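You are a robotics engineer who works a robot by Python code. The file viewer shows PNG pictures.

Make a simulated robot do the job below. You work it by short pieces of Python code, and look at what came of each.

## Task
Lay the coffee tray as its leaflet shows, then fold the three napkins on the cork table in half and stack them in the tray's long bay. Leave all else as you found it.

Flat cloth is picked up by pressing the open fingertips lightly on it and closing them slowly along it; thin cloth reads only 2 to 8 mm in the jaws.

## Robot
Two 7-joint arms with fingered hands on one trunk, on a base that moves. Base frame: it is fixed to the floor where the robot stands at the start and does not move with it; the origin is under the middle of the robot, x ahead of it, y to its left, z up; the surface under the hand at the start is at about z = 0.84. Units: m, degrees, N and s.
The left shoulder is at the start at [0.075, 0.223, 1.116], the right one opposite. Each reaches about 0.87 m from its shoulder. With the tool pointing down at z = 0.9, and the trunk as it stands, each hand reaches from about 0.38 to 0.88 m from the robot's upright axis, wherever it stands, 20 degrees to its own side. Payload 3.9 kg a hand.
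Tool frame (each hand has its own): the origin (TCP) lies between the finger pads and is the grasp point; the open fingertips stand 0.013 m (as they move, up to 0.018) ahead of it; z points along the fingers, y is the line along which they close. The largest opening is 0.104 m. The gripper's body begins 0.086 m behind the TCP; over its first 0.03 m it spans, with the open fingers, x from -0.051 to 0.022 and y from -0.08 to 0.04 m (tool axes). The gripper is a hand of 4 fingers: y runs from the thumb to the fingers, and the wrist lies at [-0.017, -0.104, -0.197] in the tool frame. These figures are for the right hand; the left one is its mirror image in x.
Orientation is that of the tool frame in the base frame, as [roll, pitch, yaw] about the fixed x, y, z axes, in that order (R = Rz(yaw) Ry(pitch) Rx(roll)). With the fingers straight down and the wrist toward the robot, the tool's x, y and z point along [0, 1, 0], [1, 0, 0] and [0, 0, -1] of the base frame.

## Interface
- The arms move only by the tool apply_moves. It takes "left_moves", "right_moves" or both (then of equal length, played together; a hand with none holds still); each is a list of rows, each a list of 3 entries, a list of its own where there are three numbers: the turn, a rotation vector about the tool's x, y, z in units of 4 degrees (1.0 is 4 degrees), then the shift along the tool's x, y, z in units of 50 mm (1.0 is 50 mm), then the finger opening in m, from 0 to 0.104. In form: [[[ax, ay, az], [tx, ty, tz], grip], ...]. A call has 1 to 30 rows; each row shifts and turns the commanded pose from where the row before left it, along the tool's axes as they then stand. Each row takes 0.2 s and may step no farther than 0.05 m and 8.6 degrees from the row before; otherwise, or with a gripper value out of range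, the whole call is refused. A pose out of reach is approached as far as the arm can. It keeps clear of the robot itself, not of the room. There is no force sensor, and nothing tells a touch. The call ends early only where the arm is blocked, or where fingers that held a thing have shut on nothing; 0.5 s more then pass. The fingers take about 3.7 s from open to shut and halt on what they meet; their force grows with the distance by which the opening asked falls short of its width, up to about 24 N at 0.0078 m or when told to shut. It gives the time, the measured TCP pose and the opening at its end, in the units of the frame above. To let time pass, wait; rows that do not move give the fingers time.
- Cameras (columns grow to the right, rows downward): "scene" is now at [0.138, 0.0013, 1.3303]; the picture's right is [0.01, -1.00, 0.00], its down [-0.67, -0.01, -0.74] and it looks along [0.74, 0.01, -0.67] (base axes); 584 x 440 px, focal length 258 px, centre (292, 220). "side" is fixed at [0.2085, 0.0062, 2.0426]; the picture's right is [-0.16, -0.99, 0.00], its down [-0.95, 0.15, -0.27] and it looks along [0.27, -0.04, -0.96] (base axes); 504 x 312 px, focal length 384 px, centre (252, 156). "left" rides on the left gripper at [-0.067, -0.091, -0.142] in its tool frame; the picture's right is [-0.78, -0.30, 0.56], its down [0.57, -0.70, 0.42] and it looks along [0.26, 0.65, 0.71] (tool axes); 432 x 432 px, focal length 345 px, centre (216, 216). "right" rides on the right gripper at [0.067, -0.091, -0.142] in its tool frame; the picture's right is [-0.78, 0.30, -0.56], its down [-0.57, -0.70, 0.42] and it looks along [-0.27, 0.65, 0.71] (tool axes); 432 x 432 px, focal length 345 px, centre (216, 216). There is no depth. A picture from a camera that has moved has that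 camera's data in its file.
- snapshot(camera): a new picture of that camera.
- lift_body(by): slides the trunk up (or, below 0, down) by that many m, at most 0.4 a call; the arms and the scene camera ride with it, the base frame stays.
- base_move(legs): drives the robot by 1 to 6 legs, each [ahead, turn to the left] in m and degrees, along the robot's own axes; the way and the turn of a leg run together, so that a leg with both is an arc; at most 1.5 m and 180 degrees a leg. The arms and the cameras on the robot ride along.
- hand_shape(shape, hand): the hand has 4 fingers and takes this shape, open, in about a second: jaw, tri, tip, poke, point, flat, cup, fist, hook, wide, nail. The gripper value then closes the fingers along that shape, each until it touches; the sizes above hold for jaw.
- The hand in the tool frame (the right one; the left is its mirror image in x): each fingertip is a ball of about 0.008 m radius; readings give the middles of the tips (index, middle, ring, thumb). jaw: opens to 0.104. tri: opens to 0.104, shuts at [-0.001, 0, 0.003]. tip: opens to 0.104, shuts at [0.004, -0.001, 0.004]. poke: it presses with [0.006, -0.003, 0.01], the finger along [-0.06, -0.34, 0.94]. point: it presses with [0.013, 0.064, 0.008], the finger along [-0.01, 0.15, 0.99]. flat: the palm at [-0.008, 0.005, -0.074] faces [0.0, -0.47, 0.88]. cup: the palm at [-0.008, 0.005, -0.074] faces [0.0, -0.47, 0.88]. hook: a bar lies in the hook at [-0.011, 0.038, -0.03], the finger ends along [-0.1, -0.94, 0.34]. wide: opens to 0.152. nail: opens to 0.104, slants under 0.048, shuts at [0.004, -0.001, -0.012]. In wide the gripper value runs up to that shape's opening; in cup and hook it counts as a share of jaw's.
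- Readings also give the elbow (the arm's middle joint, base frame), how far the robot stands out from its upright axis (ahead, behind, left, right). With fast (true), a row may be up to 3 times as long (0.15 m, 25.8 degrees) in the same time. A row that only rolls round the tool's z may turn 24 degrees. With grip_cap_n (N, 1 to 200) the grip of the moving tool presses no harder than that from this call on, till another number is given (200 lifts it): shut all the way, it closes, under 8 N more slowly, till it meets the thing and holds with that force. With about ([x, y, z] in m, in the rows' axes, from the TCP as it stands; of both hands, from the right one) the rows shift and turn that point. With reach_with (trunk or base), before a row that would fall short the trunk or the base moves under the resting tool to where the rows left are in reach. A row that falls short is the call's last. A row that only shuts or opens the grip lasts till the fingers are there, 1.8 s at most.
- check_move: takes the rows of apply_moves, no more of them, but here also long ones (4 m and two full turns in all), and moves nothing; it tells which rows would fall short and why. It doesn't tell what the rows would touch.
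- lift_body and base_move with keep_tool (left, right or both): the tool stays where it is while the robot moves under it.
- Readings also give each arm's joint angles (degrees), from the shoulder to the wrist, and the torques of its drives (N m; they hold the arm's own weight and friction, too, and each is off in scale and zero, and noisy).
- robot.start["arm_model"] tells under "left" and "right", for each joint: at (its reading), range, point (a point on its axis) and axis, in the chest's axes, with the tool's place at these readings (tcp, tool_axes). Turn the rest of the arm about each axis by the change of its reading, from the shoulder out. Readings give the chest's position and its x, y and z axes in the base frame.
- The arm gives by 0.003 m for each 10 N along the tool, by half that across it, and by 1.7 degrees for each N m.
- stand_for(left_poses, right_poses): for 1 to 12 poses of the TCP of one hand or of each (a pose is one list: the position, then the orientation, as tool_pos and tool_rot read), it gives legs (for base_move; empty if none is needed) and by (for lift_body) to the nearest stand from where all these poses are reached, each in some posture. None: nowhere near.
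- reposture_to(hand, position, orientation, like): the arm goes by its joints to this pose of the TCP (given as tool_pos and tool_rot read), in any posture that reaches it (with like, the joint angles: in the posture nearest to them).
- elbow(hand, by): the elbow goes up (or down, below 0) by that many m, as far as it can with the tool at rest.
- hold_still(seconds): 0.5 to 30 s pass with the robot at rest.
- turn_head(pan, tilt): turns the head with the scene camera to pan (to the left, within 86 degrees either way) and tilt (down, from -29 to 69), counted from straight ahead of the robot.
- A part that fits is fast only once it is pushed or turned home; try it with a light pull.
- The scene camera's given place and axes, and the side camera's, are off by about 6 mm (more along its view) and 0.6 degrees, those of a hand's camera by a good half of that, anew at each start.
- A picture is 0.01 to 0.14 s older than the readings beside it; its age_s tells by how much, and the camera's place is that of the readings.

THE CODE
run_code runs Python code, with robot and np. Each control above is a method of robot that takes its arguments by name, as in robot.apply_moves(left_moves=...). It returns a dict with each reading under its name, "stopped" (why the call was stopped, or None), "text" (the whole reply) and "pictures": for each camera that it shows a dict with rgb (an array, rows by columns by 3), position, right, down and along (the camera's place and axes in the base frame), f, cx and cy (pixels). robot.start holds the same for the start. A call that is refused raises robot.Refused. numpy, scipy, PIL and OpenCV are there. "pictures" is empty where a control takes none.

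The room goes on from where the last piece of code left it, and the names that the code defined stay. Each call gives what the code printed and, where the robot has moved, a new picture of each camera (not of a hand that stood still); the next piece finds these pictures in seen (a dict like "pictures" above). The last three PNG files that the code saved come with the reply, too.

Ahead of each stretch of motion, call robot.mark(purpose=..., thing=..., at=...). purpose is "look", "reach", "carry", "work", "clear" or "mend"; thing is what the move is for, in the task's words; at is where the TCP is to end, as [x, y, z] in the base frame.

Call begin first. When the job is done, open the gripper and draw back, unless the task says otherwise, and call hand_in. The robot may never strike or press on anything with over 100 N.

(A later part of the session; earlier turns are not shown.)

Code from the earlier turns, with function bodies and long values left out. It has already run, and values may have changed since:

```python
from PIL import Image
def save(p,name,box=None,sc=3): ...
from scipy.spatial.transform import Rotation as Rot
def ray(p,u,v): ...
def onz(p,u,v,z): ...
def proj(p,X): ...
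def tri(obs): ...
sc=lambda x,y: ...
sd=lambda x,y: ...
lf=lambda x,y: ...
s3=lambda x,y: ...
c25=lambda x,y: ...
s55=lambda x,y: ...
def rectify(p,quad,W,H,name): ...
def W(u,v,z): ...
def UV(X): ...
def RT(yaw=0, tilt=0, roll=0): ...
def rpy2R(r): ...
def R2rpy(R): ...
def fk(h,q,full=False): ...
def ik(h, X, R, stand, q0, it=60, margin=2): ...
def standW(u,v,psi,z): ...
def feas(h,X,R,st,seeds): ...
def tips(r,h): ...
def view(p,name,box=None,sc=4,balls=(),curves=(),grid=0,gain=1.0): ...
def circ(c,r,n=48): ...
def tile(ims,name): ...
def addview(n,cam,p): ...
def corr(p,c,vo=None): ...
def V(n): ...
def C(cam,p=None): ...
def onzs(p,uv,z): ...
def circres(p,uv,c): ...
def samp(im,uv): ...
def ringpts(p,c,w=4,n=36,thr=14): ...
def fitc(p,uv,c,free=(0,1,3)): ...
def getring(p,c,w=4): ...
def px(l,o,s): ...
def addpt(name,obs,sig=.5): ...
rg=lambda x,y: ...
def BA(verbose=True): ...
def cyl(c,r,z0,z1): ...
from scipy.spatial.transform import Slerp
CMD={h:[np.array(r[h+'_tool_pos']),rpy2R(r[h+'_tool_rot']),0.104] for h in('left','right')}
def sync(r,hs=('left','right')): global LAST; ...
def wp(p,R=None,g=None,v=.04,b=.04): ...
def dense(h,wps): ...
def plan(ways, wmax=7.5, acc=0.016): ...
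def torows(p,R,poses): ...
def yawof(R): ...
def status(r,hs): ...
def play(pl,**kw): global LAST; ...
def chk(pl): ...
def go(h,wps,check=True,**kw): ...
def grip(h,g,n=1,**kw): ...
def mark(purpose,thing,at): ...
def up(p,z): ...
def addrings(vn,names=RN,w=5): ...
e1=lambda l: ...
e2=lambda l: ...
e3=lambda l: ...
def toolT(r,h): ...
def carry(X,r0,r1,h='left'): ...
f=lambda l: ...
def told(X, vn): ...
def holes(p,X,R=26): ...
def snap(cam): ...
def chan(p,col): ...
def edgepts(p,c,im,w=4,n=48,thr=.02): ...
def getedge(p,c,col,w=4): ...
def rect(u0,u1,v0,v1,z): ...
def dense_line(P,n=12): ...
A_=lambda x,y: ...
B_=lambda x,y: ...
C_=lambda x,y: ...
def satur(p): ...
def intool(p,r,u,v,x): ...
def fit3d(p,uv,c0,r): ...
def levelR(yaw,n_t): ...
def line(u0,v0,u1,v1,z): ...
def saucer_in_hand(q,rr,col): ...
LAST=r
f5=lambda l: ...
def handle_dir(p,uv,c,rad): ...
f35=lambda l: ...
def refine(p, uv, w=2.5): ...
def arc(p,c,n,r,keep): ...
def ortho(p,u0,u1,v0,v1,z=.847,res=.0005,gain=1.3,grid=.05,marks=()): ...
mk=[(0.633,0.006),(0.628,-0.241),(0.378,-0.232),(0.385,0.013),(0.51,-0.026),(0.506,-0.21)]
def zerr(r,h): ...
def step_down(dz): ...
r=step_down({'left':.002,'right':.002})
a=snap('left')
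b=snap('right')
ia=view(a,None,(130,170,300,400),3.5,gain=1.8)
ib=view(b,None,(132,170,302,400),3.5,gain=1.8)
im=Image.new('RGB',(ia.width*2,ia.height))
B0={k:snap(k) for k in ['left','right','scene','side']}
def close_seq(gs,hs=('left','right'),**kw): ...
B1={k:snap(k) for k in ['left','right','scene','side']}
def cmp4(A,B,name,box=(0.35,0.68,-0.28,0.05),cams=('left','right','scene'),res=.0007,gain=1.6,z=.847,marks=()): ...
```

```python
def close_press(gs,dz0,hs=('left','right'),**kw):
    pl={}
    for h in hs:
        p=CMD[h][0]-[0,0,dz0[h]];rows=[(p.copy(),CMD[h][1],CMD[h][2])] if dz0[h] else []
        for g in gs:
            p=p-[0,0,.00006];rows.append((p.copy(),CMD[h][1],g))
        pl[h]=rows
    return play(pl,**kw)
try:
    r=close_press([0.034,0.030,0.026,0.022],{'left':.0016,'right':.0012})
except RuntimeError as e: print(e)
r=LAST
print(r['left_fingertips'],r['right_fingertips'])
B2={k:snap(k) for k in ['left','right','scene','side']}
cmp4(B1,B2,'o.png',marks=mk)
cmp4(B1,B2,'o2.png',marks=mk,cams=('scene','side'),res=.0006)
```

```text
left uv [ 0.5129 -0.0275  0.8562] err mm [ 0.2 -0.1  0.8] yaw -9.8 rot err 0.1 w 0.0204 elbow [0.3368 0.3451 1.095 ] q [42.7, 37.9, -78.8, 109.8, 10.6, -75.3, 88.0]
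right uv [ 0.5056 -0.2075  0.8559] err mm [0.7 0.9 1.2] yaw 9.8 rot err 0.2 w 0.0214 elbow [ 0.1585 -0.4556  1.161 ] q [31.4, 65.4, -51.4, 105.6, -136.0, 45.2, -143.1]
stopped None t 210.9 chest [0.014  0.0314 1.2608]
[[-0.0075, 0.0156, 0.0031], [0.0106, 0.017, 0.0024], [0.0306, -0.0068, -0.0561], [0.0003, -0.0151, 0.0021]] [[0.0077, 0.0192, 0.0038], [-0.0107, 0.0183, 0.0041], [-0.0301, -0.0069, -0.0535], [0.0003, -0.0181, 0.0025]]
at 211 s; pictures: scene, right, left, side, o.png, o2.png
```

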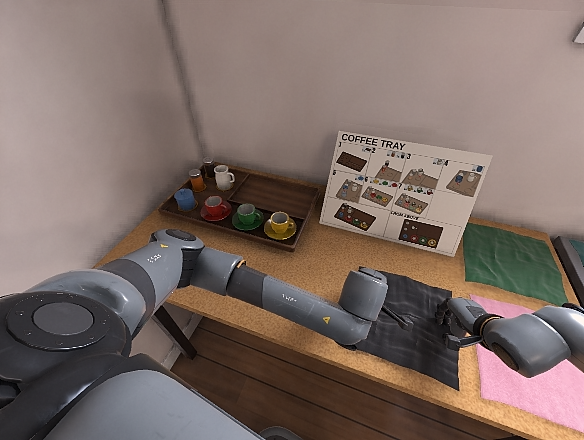

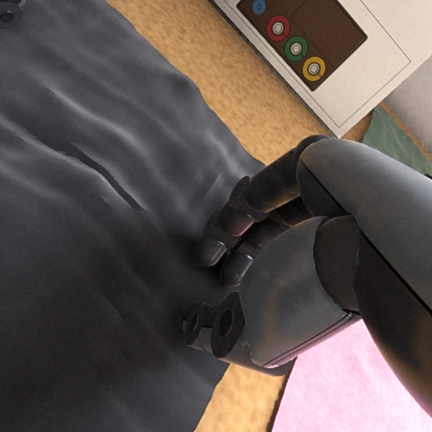

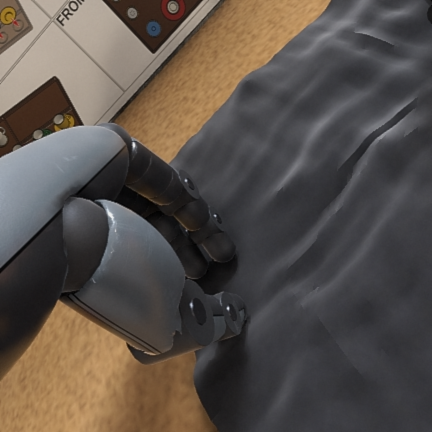

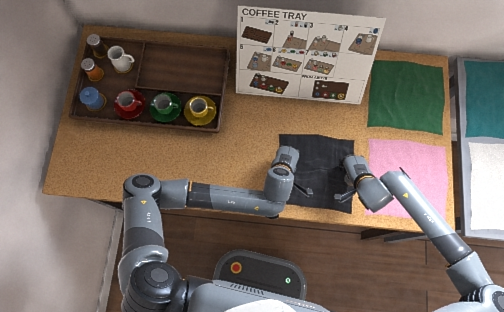

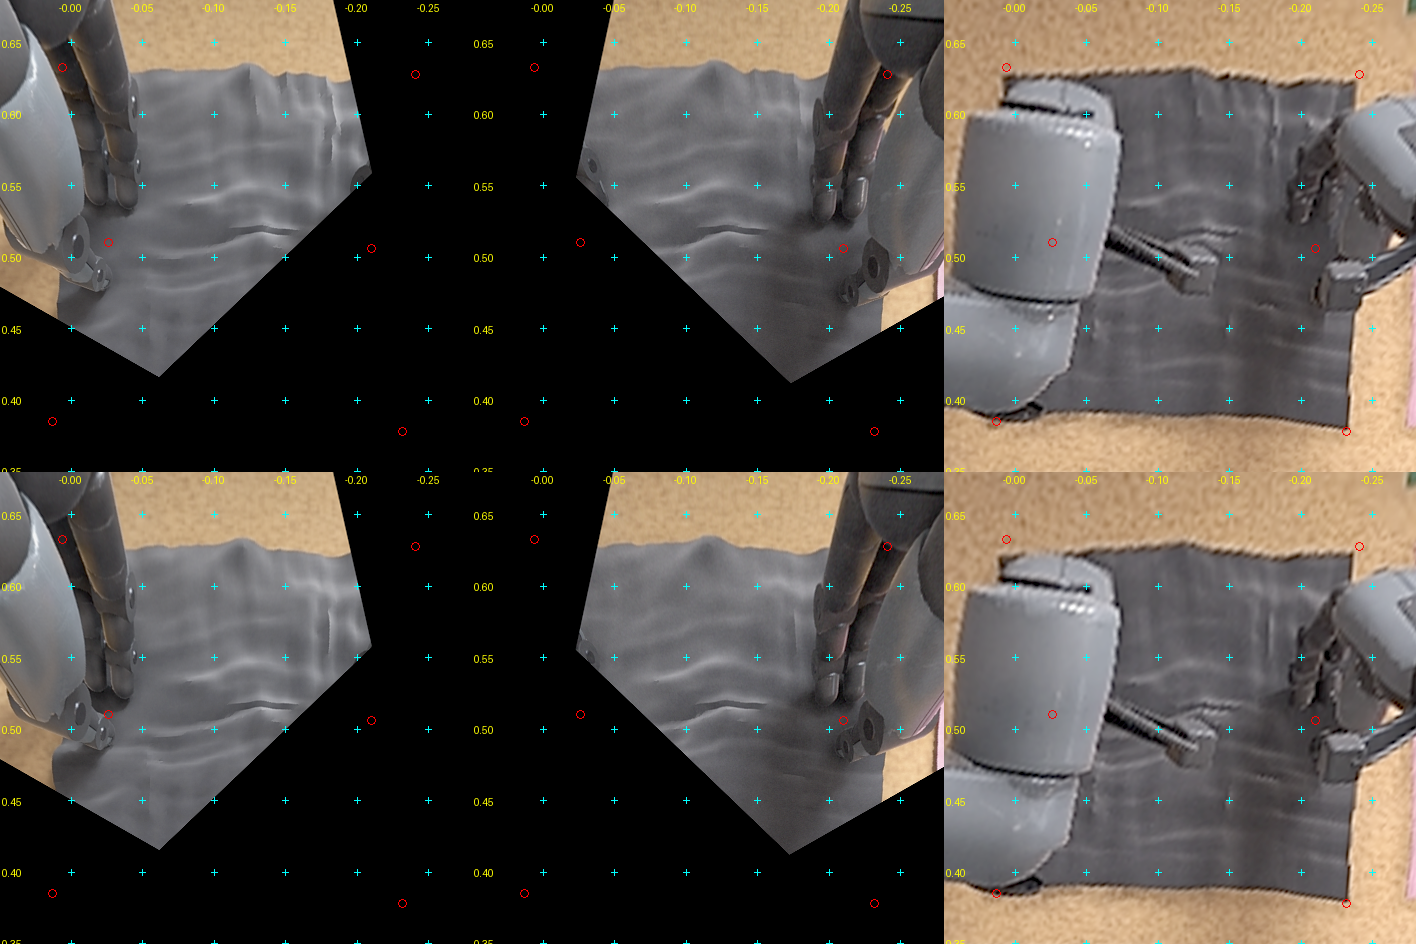

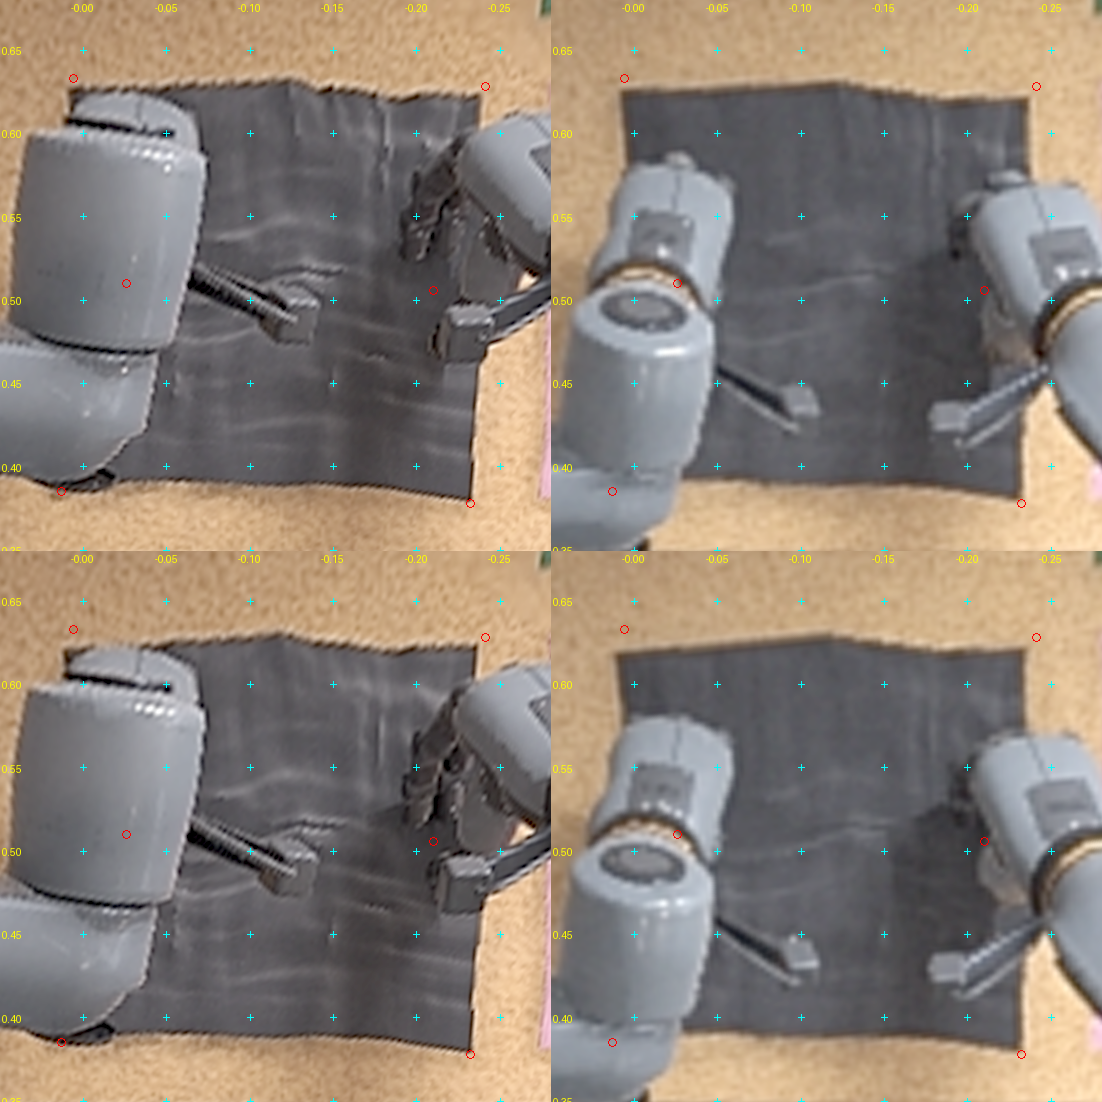

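```python
ims=[]
for B in (B0,B1,B2):
    ims.append(view(B['left'],None,(150,180,330,420),2.6,gain=2.2))
for B in (B0,B1,B2):
    ims.append(view(B['right'],None,(102,180,282,420),2.6,gain=2.2))
w,h=ims[0].size;im=Image.new('RGB',(3*w,2*h))
for i,x in enumerate(ims): im.paste(x,((i%3)*w,(i//3)*h))
im.save('t.png')
ims=[view(B['scene'],None,(400,260,500,370),4.5,gain=2.0) for B in (B0,B1,B2)]
w,h=ims[0].size;im=Image.new('RGB',(3*w,h))
for i,x in enumerate(ims): im.paste(x,(i*w,0))
im.save('t2.png')
print(LAST['left_joint torques'],LAST['right_joint torques'])
```

```text
[10.29, 1.63, 7.36, 3.15, -0.94, -0.2, -0.01] [8.6, 10.92, 5.31, 2.6, 0.48, -0.06, -0.27]
at 211 s; pictures: t.png, t2.png
```

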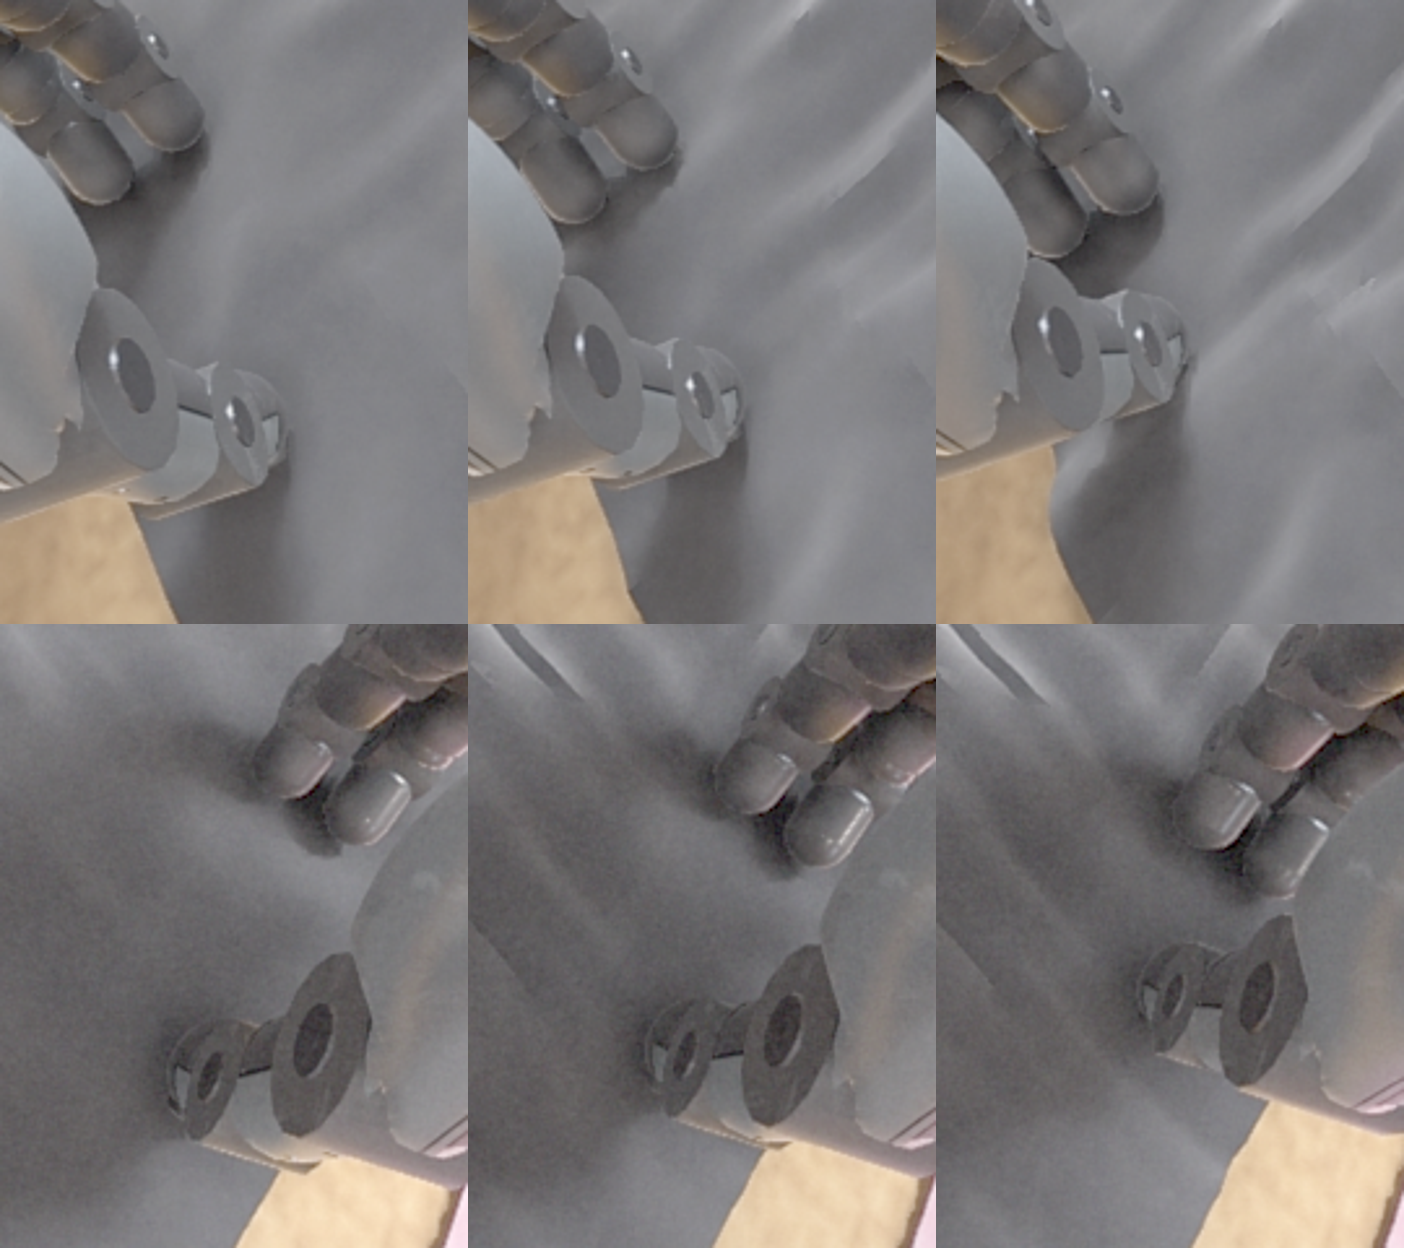

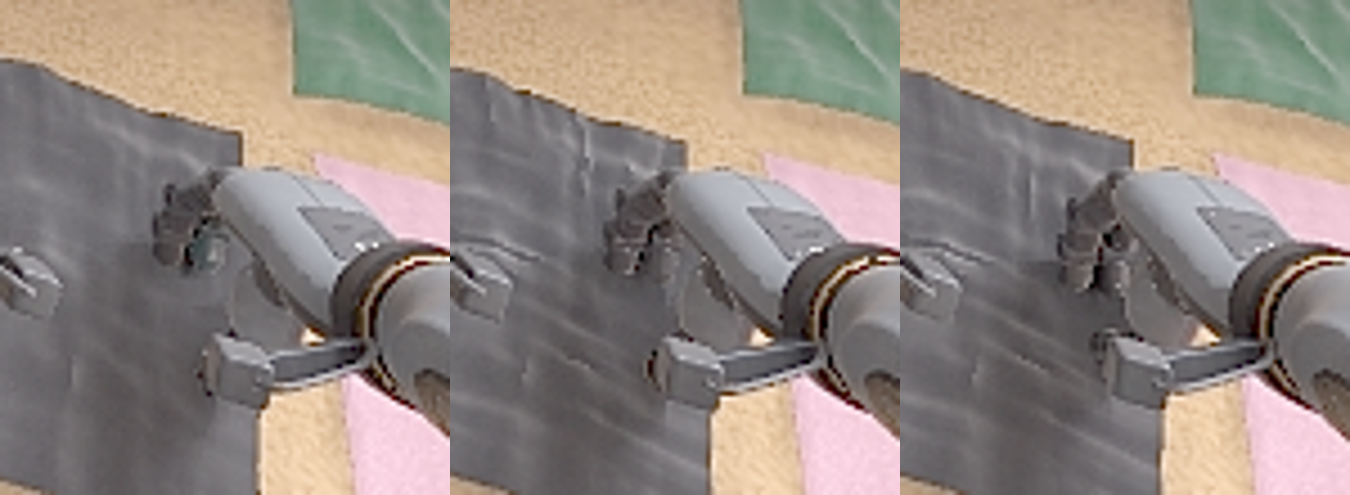

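```python
try:
    r=close_press([0.018,0.014,0.0,0.0,0.0,0.0],{'left':.0013,'right':.0012})
except RuntimeError as e: print(e)
r=LAST
print(r['left_fingertips'],r['right_fingertips'])
print(LAST['left_joint torques'],LAST['right_joint torques'])
B3={k:snap(k) for k in ['left','right','scene','side']}
cmp4(B2,B3,'o2.png',marks=mk,cams=('scene','side'),res=.0006)
ims=[view(B3['left'],None,(150,180,330,420),3.3,gain=2.2),view(B3['right'],None,(102,180,282,420),3.3,gain=2.2)]
w,h=ims[0].size;im=Image.new('RGB',(2*w,h))
for i,x in enumerate(ims): im.paste(x,(i*w,0))
im.save('t.png')
```

```text
left uv [ 0.5128 -0.0289  0.8571] err mm [ 0.1 -1.5  3.4] yaw -9.9 rot err 0.5 w 0.0 elbow [0.3368 0.3451 1.095 ] q [42.6, 37.9, -78.7, 109.8, 10.3, -75.1, 88.1]
right uv [ 0.5053 -0.2074  0.8558] err mm [0.4 0.9 2.7] yaw 9.9 rot err 0.2 w 0.0 elbow [ 0.1593 -0.4553  1.1611] q [31.4, 65.4, -51.4, 105.5, -135.9, 45.0, -143.2]
stopped None t 214.4 chest [0.0133 0.0311 1.2607]
[[-0.0069, 0.0041, 0.0042], [0.0116, 0.0018, 0.0018], [0.0301, -0.006, -0.0638], [0.0017, -0.0026, 0.0035]] [[0.0065, 0.0048, 0.0045], [-0.011, 0.0004, 0.0029], [-0.0293, -0.0065, -0.0627], [-0.0009, -0.0023, 0.0029]]
[8.67, 2.8, 5.71, 1.86, -0.38, -0.8, -0.16] [7.39, 12.04, 4.63, 2.07, 0.31, 0.01, -0.25]
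at 217 s; pictures: scene, right, left, side, o2.png, t.png
```

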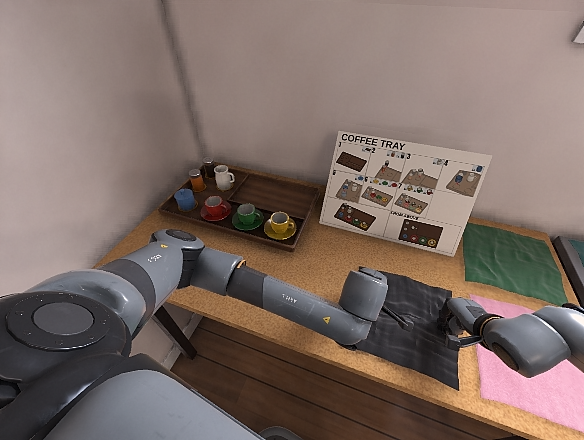

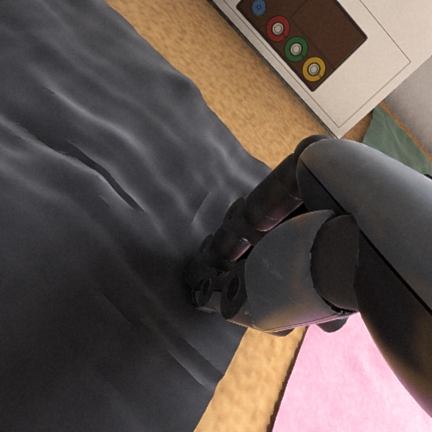

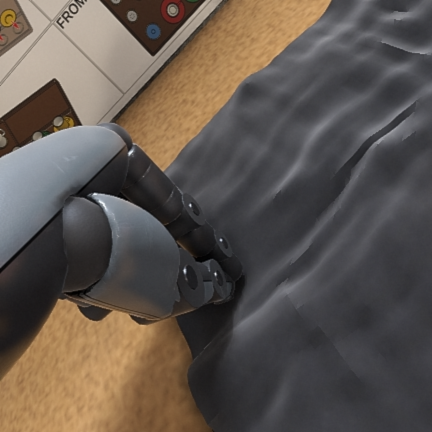

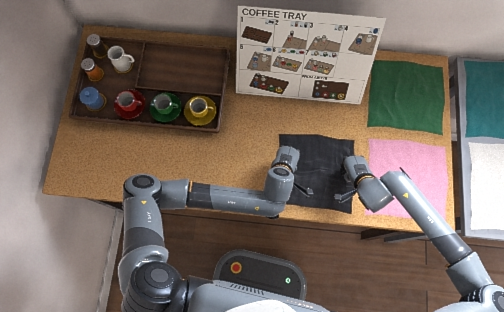

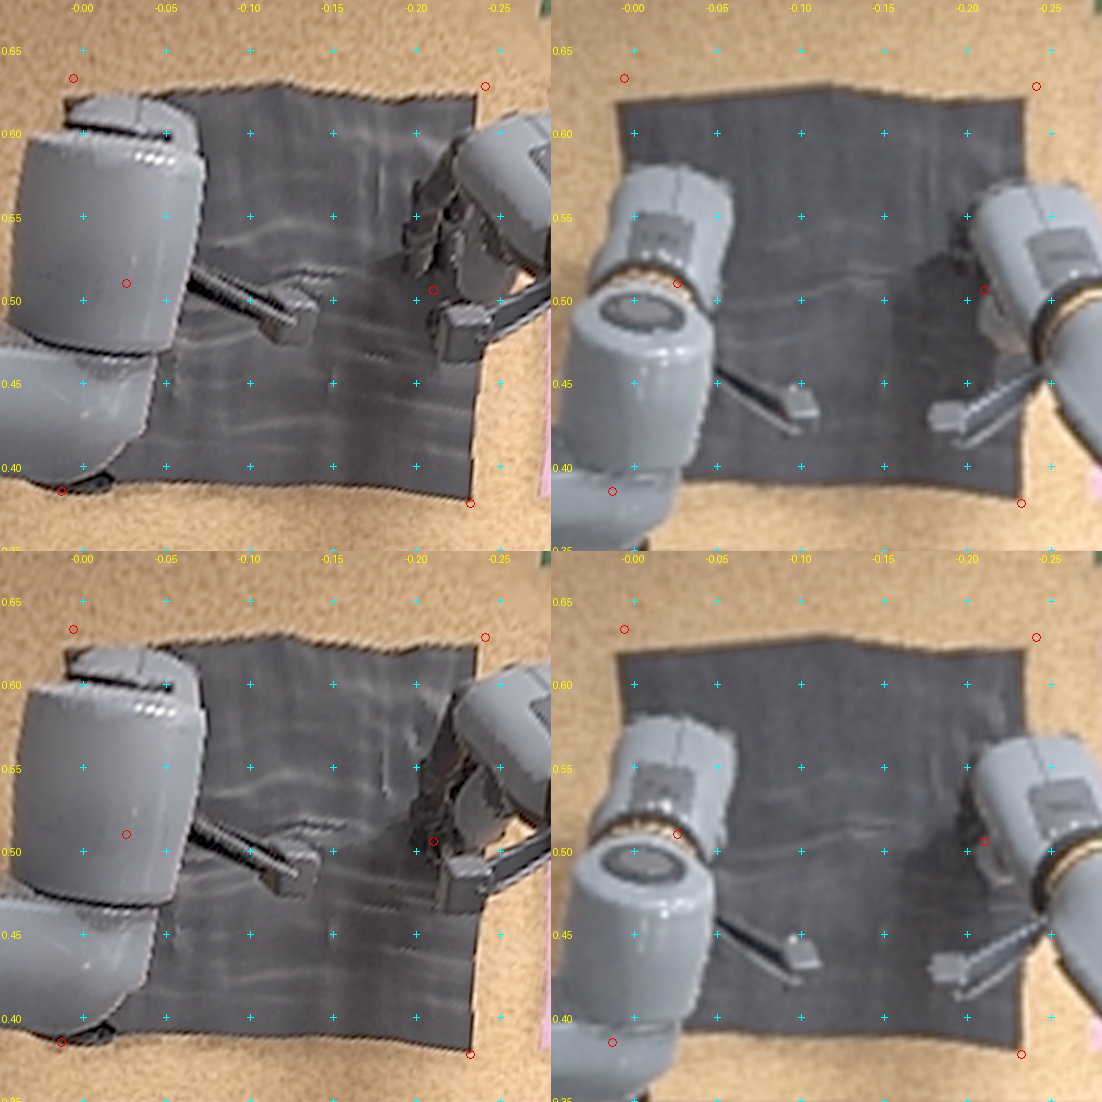

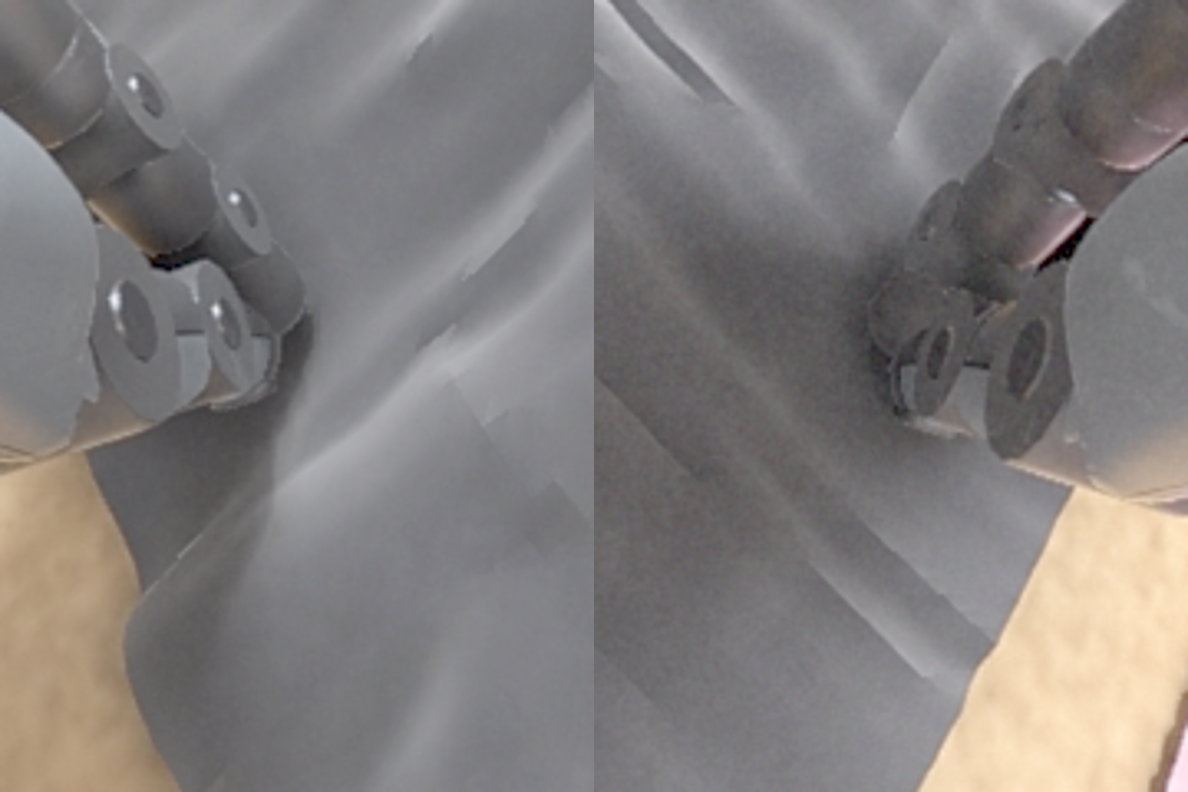

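```python
mark('mend','black napkin',W(0.505,-0.018,0.88))
def seq(rowsL,rowsR,**kw):
    pl={}
    if rowsL: pl['left']=rowsL
    if rowsR: pl['right']=rowsR
    return pl
def lin(h,p1,R1,g1,n,p0=None,R0_=None,g0=None):
    p0=CMD[h][0] if p0 is None else p0;R0_=CMD[h][1] if R0_ is None else R0_;g0=CMD[h][2] if g0 is None else g0
    sl=Slerp([0,1],Rot.from_matrix([R0_,R1]))
    return [(p0+(p1-p0)*t,sl(t).as_matrix(),g0+(g1-g0)*t) for t in np.arange(1,n+1)/n]
pl={}
for h,(u,v) in {'left':(0.505,-0.019),'right':(0.5025,-0.215)}.items():
    a=lin(h,up(CMD[h][0],0.872),CMD[h][1],0.0,2)
    a=[(p,R,0.03) for p,R,g in a]
    b=lin(h,W(u,v,0.882),RT(0,-1.0),0.104,12,a[-1][0],a[-1][1],0.04)
    pl[h]=a+b
print(chk(pl))
```

```text
True
at 218 s; pictures: scene, side
```

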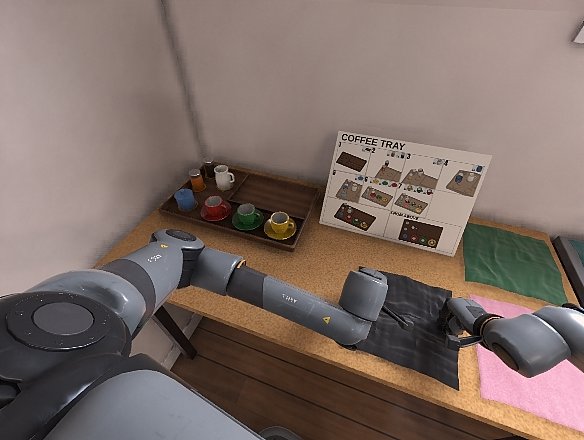

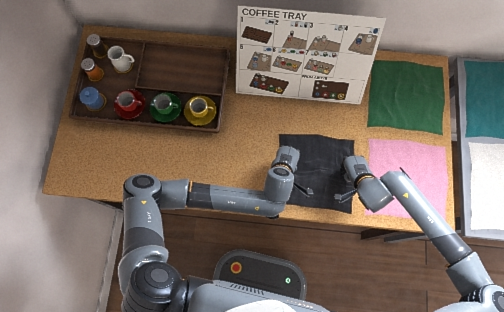

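```python
print((RT(0,1.0)@np.array([0,-.06,0]))[2],(RT(0,1.0)@np.array([0,.06,0]))[2])
r=play({h:lin(h,up(CMD[h][0],0.874),CMD[h][1],0.0,2) for h in ('left','right')})
B4={k:snap(k) for k in ['left','right','scene','side']}
ims=[view(B4['left'],None,(130,160,350,432),2.8,gain=2.2),view(B4['right'],None,(82,160,302,432),2.8,gain=2.2)]
w,h=ims[0].size;im=Image.new('RGB',(2*w,h))
for i,x in enumerate(ims): im.paste(x,(i*w,0))
im.save('t.png')
cmp4(B3,B4,'o2.png',marks=mk,cams=('scene','side'),res=.0006)
```

```text
-0.0010471443862370108 0.0010471443862370108
left uv [ 0.5128 -0.0266  0.8731] err mm [ 0.1  0.8 -0.9] yaw -9.7 rot err 0.1 w 0.0 elbow [0.3389 0.3478 1.0989] q [43.2, 38.7, -77.3, 112.3, 12.1, -77.5, 87.0]
right uv [ 0.5057 -0.2076  0.8733] err mm [ 0.7  0.8 -0.7] yaw 9.8 rot err 0.1 w 0.0 elbow [ 0.1582 -0.4588  1.1702] q [32.4, 67.1, -50.6, 107.6, -133.9, 46.8, -143.2]
stopped None t 220.8 chest [0.0145 0.0311 1.2607]
at 222 s; pictures: scene, right, left, side, t.png, o2.png
```

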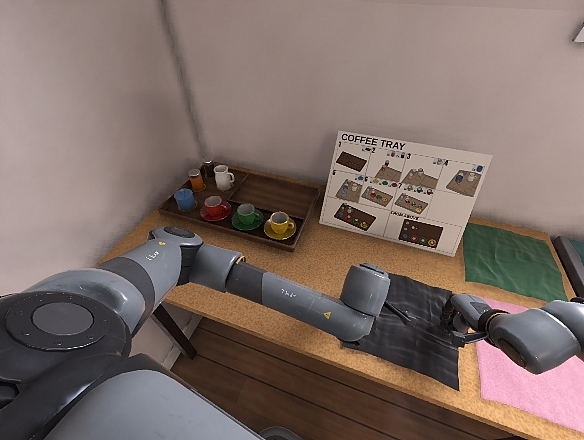

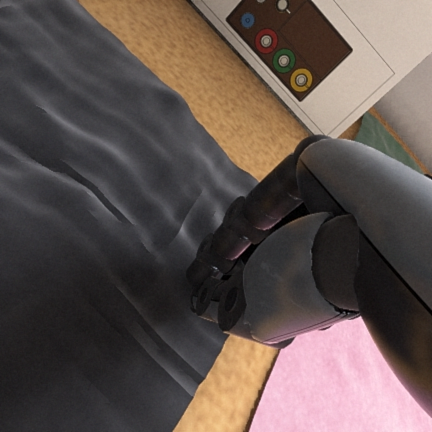

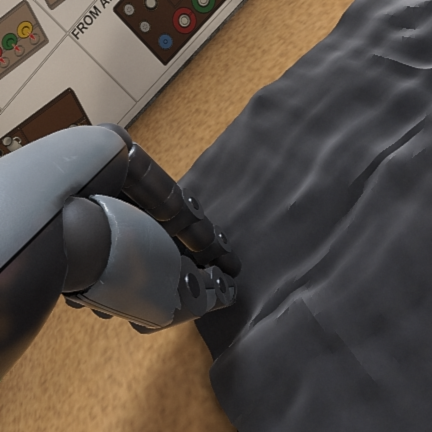

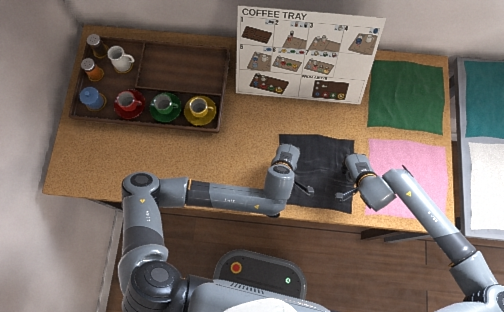

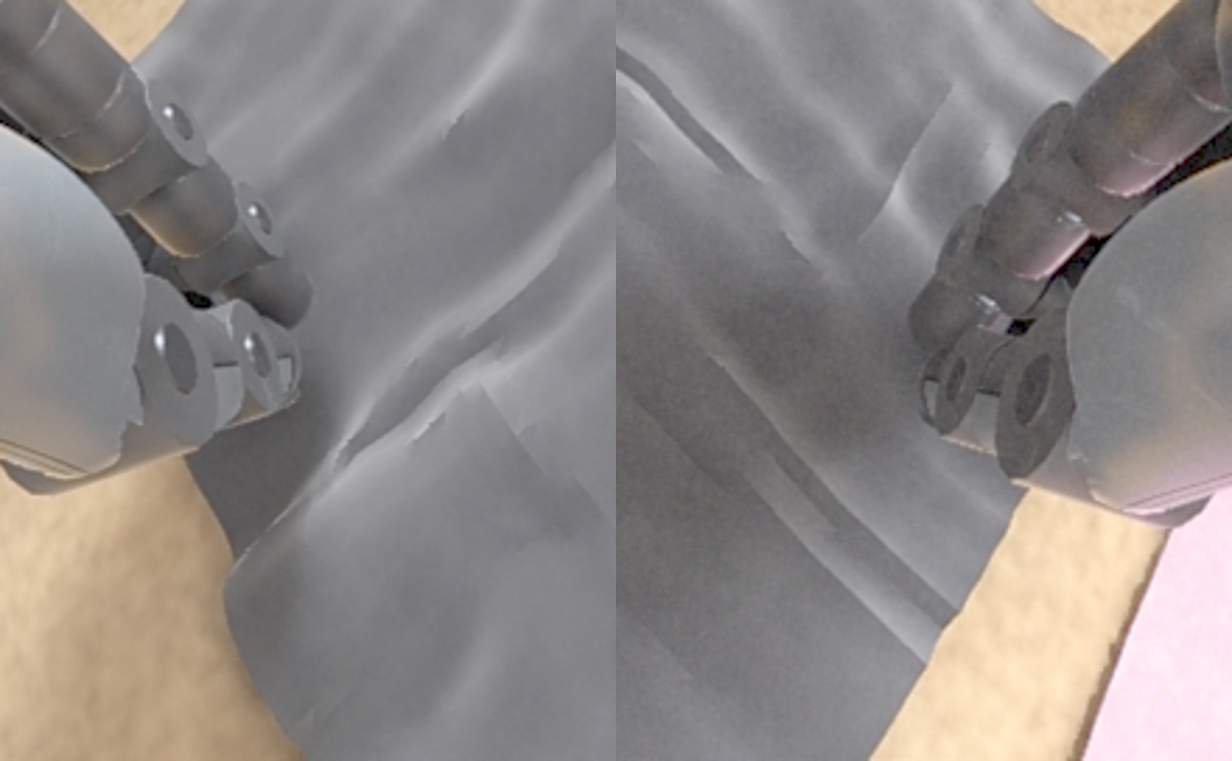

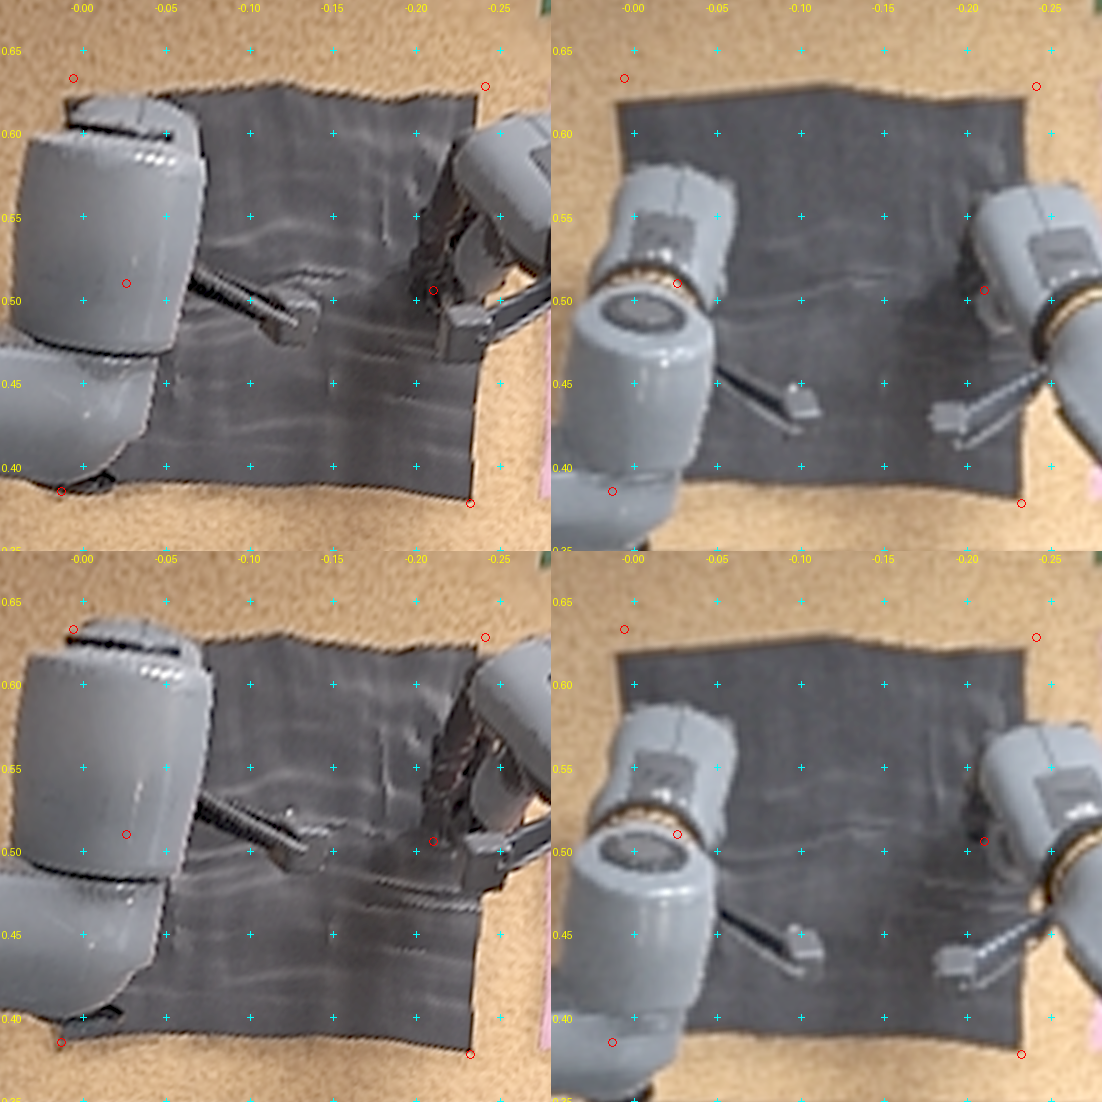

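```python
pl={}
for h,(u,v) in {'left':(0.506,-0.019),'right':(0.503,-0.213)}.items():
    a=lin(h,W(u,v,0.880),RT(0,1.0),0.07,8,g0=0.03)
    b=lin(h,W(u,v,0.868),RT(0,1.0),0.104,9,a[-1][0],a[-1][1],0.085)
    pl[h]=a+b
if chk(pl): r=play(pl)
print(r['left_fingertips'],r['right_fingertips'])
print(LAST['left_joint torques'],LAST['right_joint torques'])
```

```text
left uv [ 0.5073 -0.0194  0.8678] err mm [ 1.3 -0.4 -0.2] yaw -0.2 rot err 0.4 w 0.0966 elbow [0.3328 0.3399 1.087 ] q [41.3, 36.4, -77.3, 111.8, 9.1, -84.4, 94.8]
right uv [ 0.5047 -0.2127  0.8678] err mm [ 1.7  0.3 -0.2] yaw 0.2 rot err 0.3 w 0.0943 elbow [ 0.1553 -0.4553  1.1589] q [30.2, 65.4, -48.5, 109.8, -142.7, 52.8, -130.2]
stopped None t 226.1 chest [0.0148 0.031  1.2603]
[[-0.0117, 0.0577, 0.0029], [0.0108, 0.0593, 0.0042], [0.0304, -0.0064, -0.0541], [-0.0002, -0.0573, 0.0023]] [[0.0124, 0.0556, 0.0036], [-0.0105, 0.0583, 0.0035], [-0.0293, -0.0072, -0.0543], [-0.0002, -0.0584, 0.0014]]
[10.71, 0.23, 8.35, 4.27, -1.48, -0.21, 0.03] [9.6, 10.6, 6.94, 4.31, 0.41, -0.45, -0.12]
at 226 s; pictures: scene, right, left, side
```

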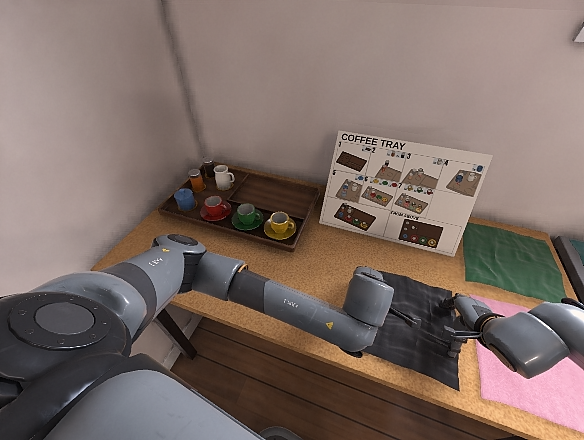

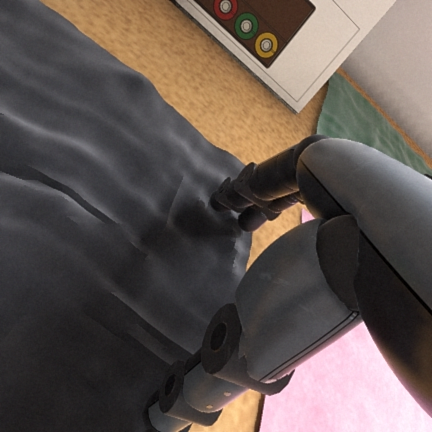

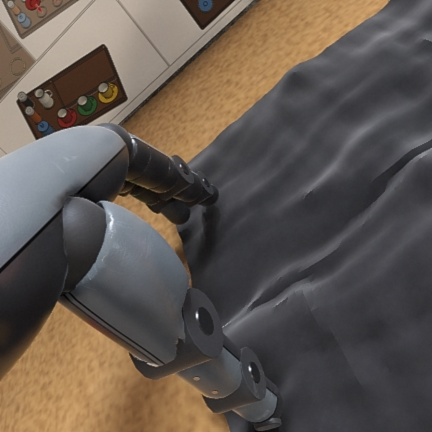

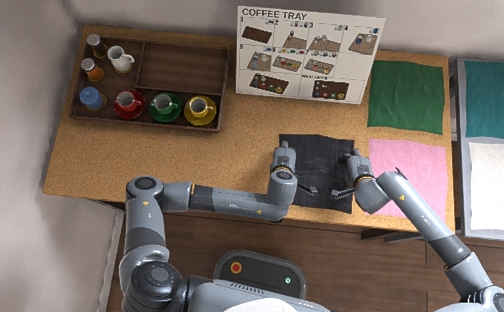

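```python
mark('work','black napkin',W(0.46,-0.019,0.856))
pl=plan({'left':[wp(W(0.505,-0.019,0.855),RT(0,1.0),0.104,v=.008)],'right':[wp(W(0.502,-0.213,0.8545),RT(0,1.0),0.104,v=.008)]})
r=play(pl)
print(r['left_fingertips'],r['right_fingertips'])
print(LAST['left_joint torques'],LAST['right_joint torques'])
B5={k:snap(k) for k in ['left','right','scene','side']}
ims=[view(B5['left'],None,(130,160,350,432),2.8,gain=2.2),view(B5['right'],None,(82,160,302,432),2.8,gain=2.2)]
w,h=ims[0].size;im=Image.new('RGB',(2*w,h))
for i,x in enumerate(ims): im.paste(x,(i*w,0))
im.save('t.png')
```

```text
left uv [ 0.5061 -0.0191  0.8554] err mm [ 1.1 -0.1  0.4] yaw -0.2 rot err 0.4 w 0.101 elbow [0.3288 0.339  1.082 ] q [40.5, 35.8, -78.2, 110.1, 7.6, -83.1, 95.4]
right uv [ 0.5025 -0.2126  0.8549] err mm [0.5 0.4 0.4] yaw 0.2 rot err 0.3 w 0.1029 elbow [ 0.1549 -0.4534  1.153 ] q [29.4, 64.4, -49.3, 108.8, -144.6, 51.5, -129.6]
stopped None t 227.1 chest [0.014  0.0311 1.2604]
[[-0.0115, 0.0567, 0.0037], [0.0113, 0.0597, 0.0042], [0.0304, -0.0064, -0.0541], [0.0001, -0.0598, 0.0013]] [[0.0126, 0.0579, 0.0025], [-0.0113, 0.0601, 0.0036], [-0.0293, -0.0072, -0.0543], [0.0017, -0.06, 0.001]]
[10.27, 0.19, 7.12, 3.74, -1.24, -0.03, 0.01] [8.55, 9.75, 6.21, 4.13, 0.42, -0.35, -0.07]
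at 227 s; pictures: scene, right, left, side, t.png
```

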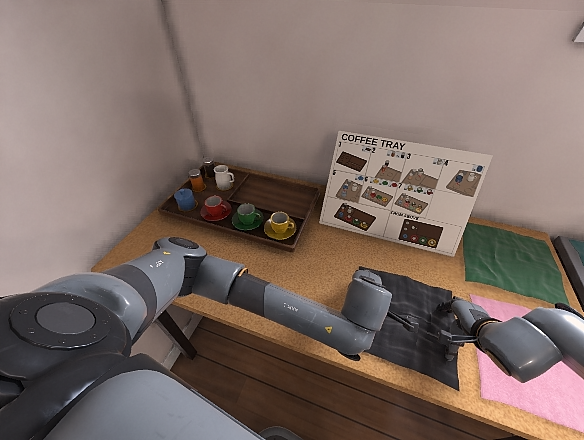

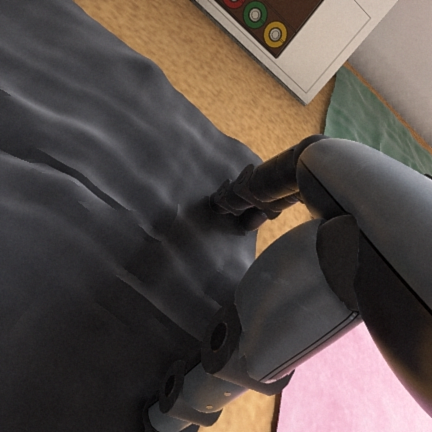

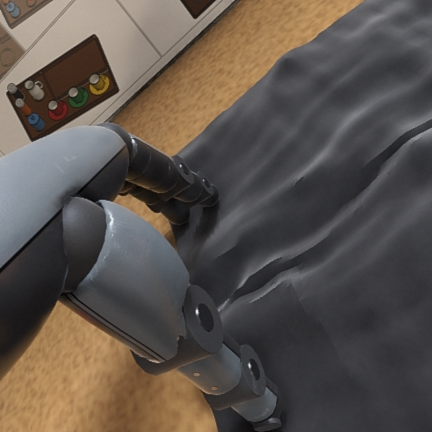

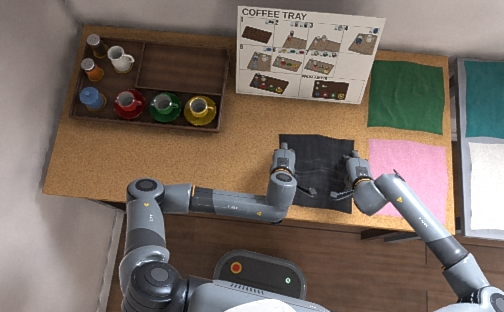

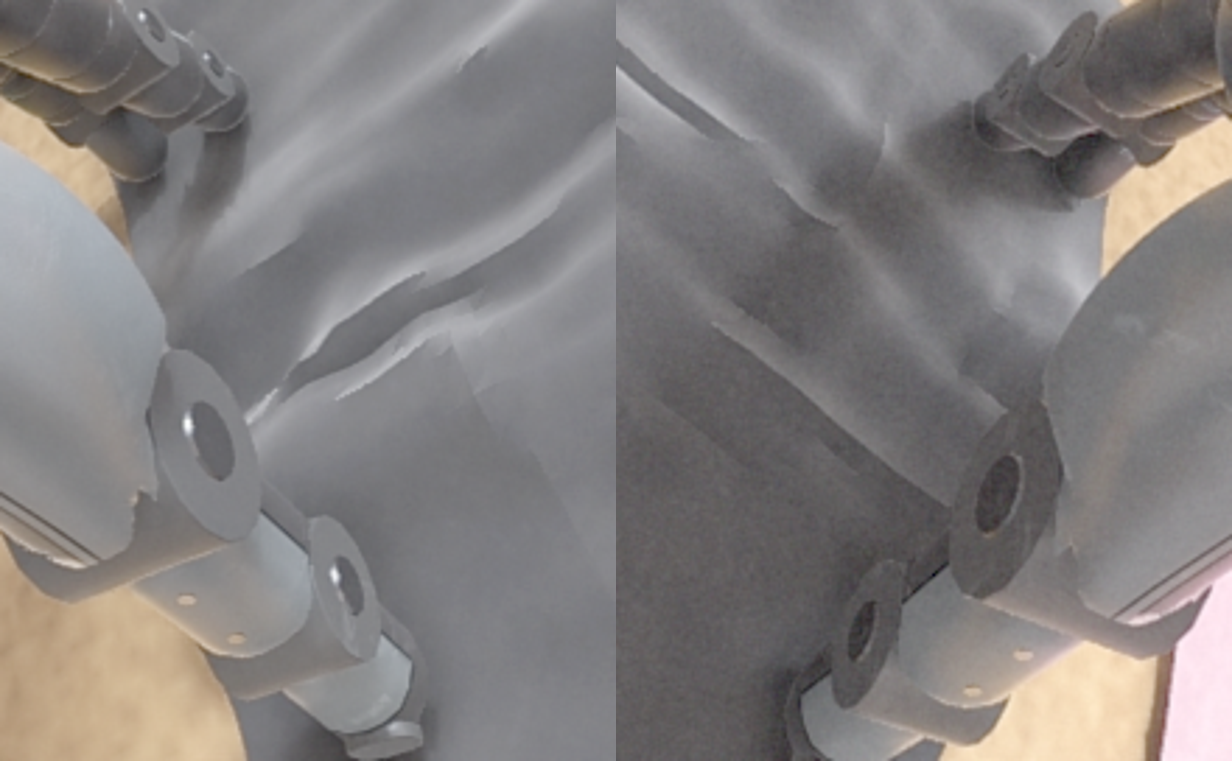

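```python
def gather(g1,tilt1,dz=0.0,share=0.5,hs=('left','right'),step=.003,yaw=0,**kw):
    pl={}
    n=int(round((CMD[hs[0]][2]-g1)/step))
    for h in hs:
        d=dz[h] if isinstance(dz,dict) else dz
        sh=share[h] if isinstance(share,dict) else share
        p1=CMD[h][0]-W(np.cos(np.radians(yaw)),np.sin(np.radians(yaw)),0)*(CMD[h][2]-g1)*sh
        rows=lin(h,p1,RT(yaw,tilt1),g1,n)
        pl[h]=[(p-np.array([0,0,d*min(1,(i+1)/2)]),R,g) for i,(p,R,g) in enumerate(rows)]
    try: play(pl,**kw)
    except RuntimeError as e: print(e)
    r=LAST
    for h in hs: print(h,r[h+'_fingertips'],r[h+'_joint torques'])
def look(prev,box=(0.35,0.68,-0.28,0.05)):
    B={k:snap(k) for k in ['left','right','scene','side']}
    ims=[view(B['left'],None,(130,160,350,432),2.8,gain=2.2),view(B['right'],None,(82,160,302,432),2.8,gain=2.2)]
    w,h=ims[0].size;im=Image.new('RGB',(2*w,h))
    for i,x in enumerate(ims): im.paste(x,(i*w,0))
    im.save('t.png')
    cmp4(prev,B,'o2.png',box=box,marks=mk,cams=('scene','side'),res=.0006)
    return B
gather(0.083,0.4,dz=0.0005)
B6=look(B5)
```

```text
left uv [ 0.4942 -0.0194  0.8571] err mm [-0.3 -0.4  2.6] yaw -0.1 rot err 0.5 w 0.0699 elbow [0.3264 0.3404 1.0799] q [39.8, 35.9, -78.0, 111.7, 7.9, -84.5, 95.5]
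right uv [ 0.4914 -0.2122  0.8553] err mm [-0.1  0.8  1.3] yaw 0.1 rot err 0.3 w 0.0813 elbow [ 0.1491 -0.4561  1.1561] q [28.5, 65.5, -49.2, 110.7, -144.9, 52.0, -128.7]
stopped None t 228.9 chest [0.0132 0.031  1.2605]
left [[-0.01, 0.0402, 0.005], [0.0103, 0.0425, 0.0034], [0.0293, -0.0049, -0.0641], [0.0004, -0.037, 0.0037]] [8.88, 1.27, 6.26, 2.06, -0.69, -0.16, 0.03]
right [[0.011, 0.0494, 0.0043], [-0.0115, 0.0475, 0.0031], [-0.0293, -0.0072, -0.0543], [-0.0001, -0.0529, 0.0017]] [7.92, 11.03, 5.94, 3.75, 0.38, -0.31, -0.1]
at 229 s; pictures: scene, right, left, side, t.png, o2.png
```

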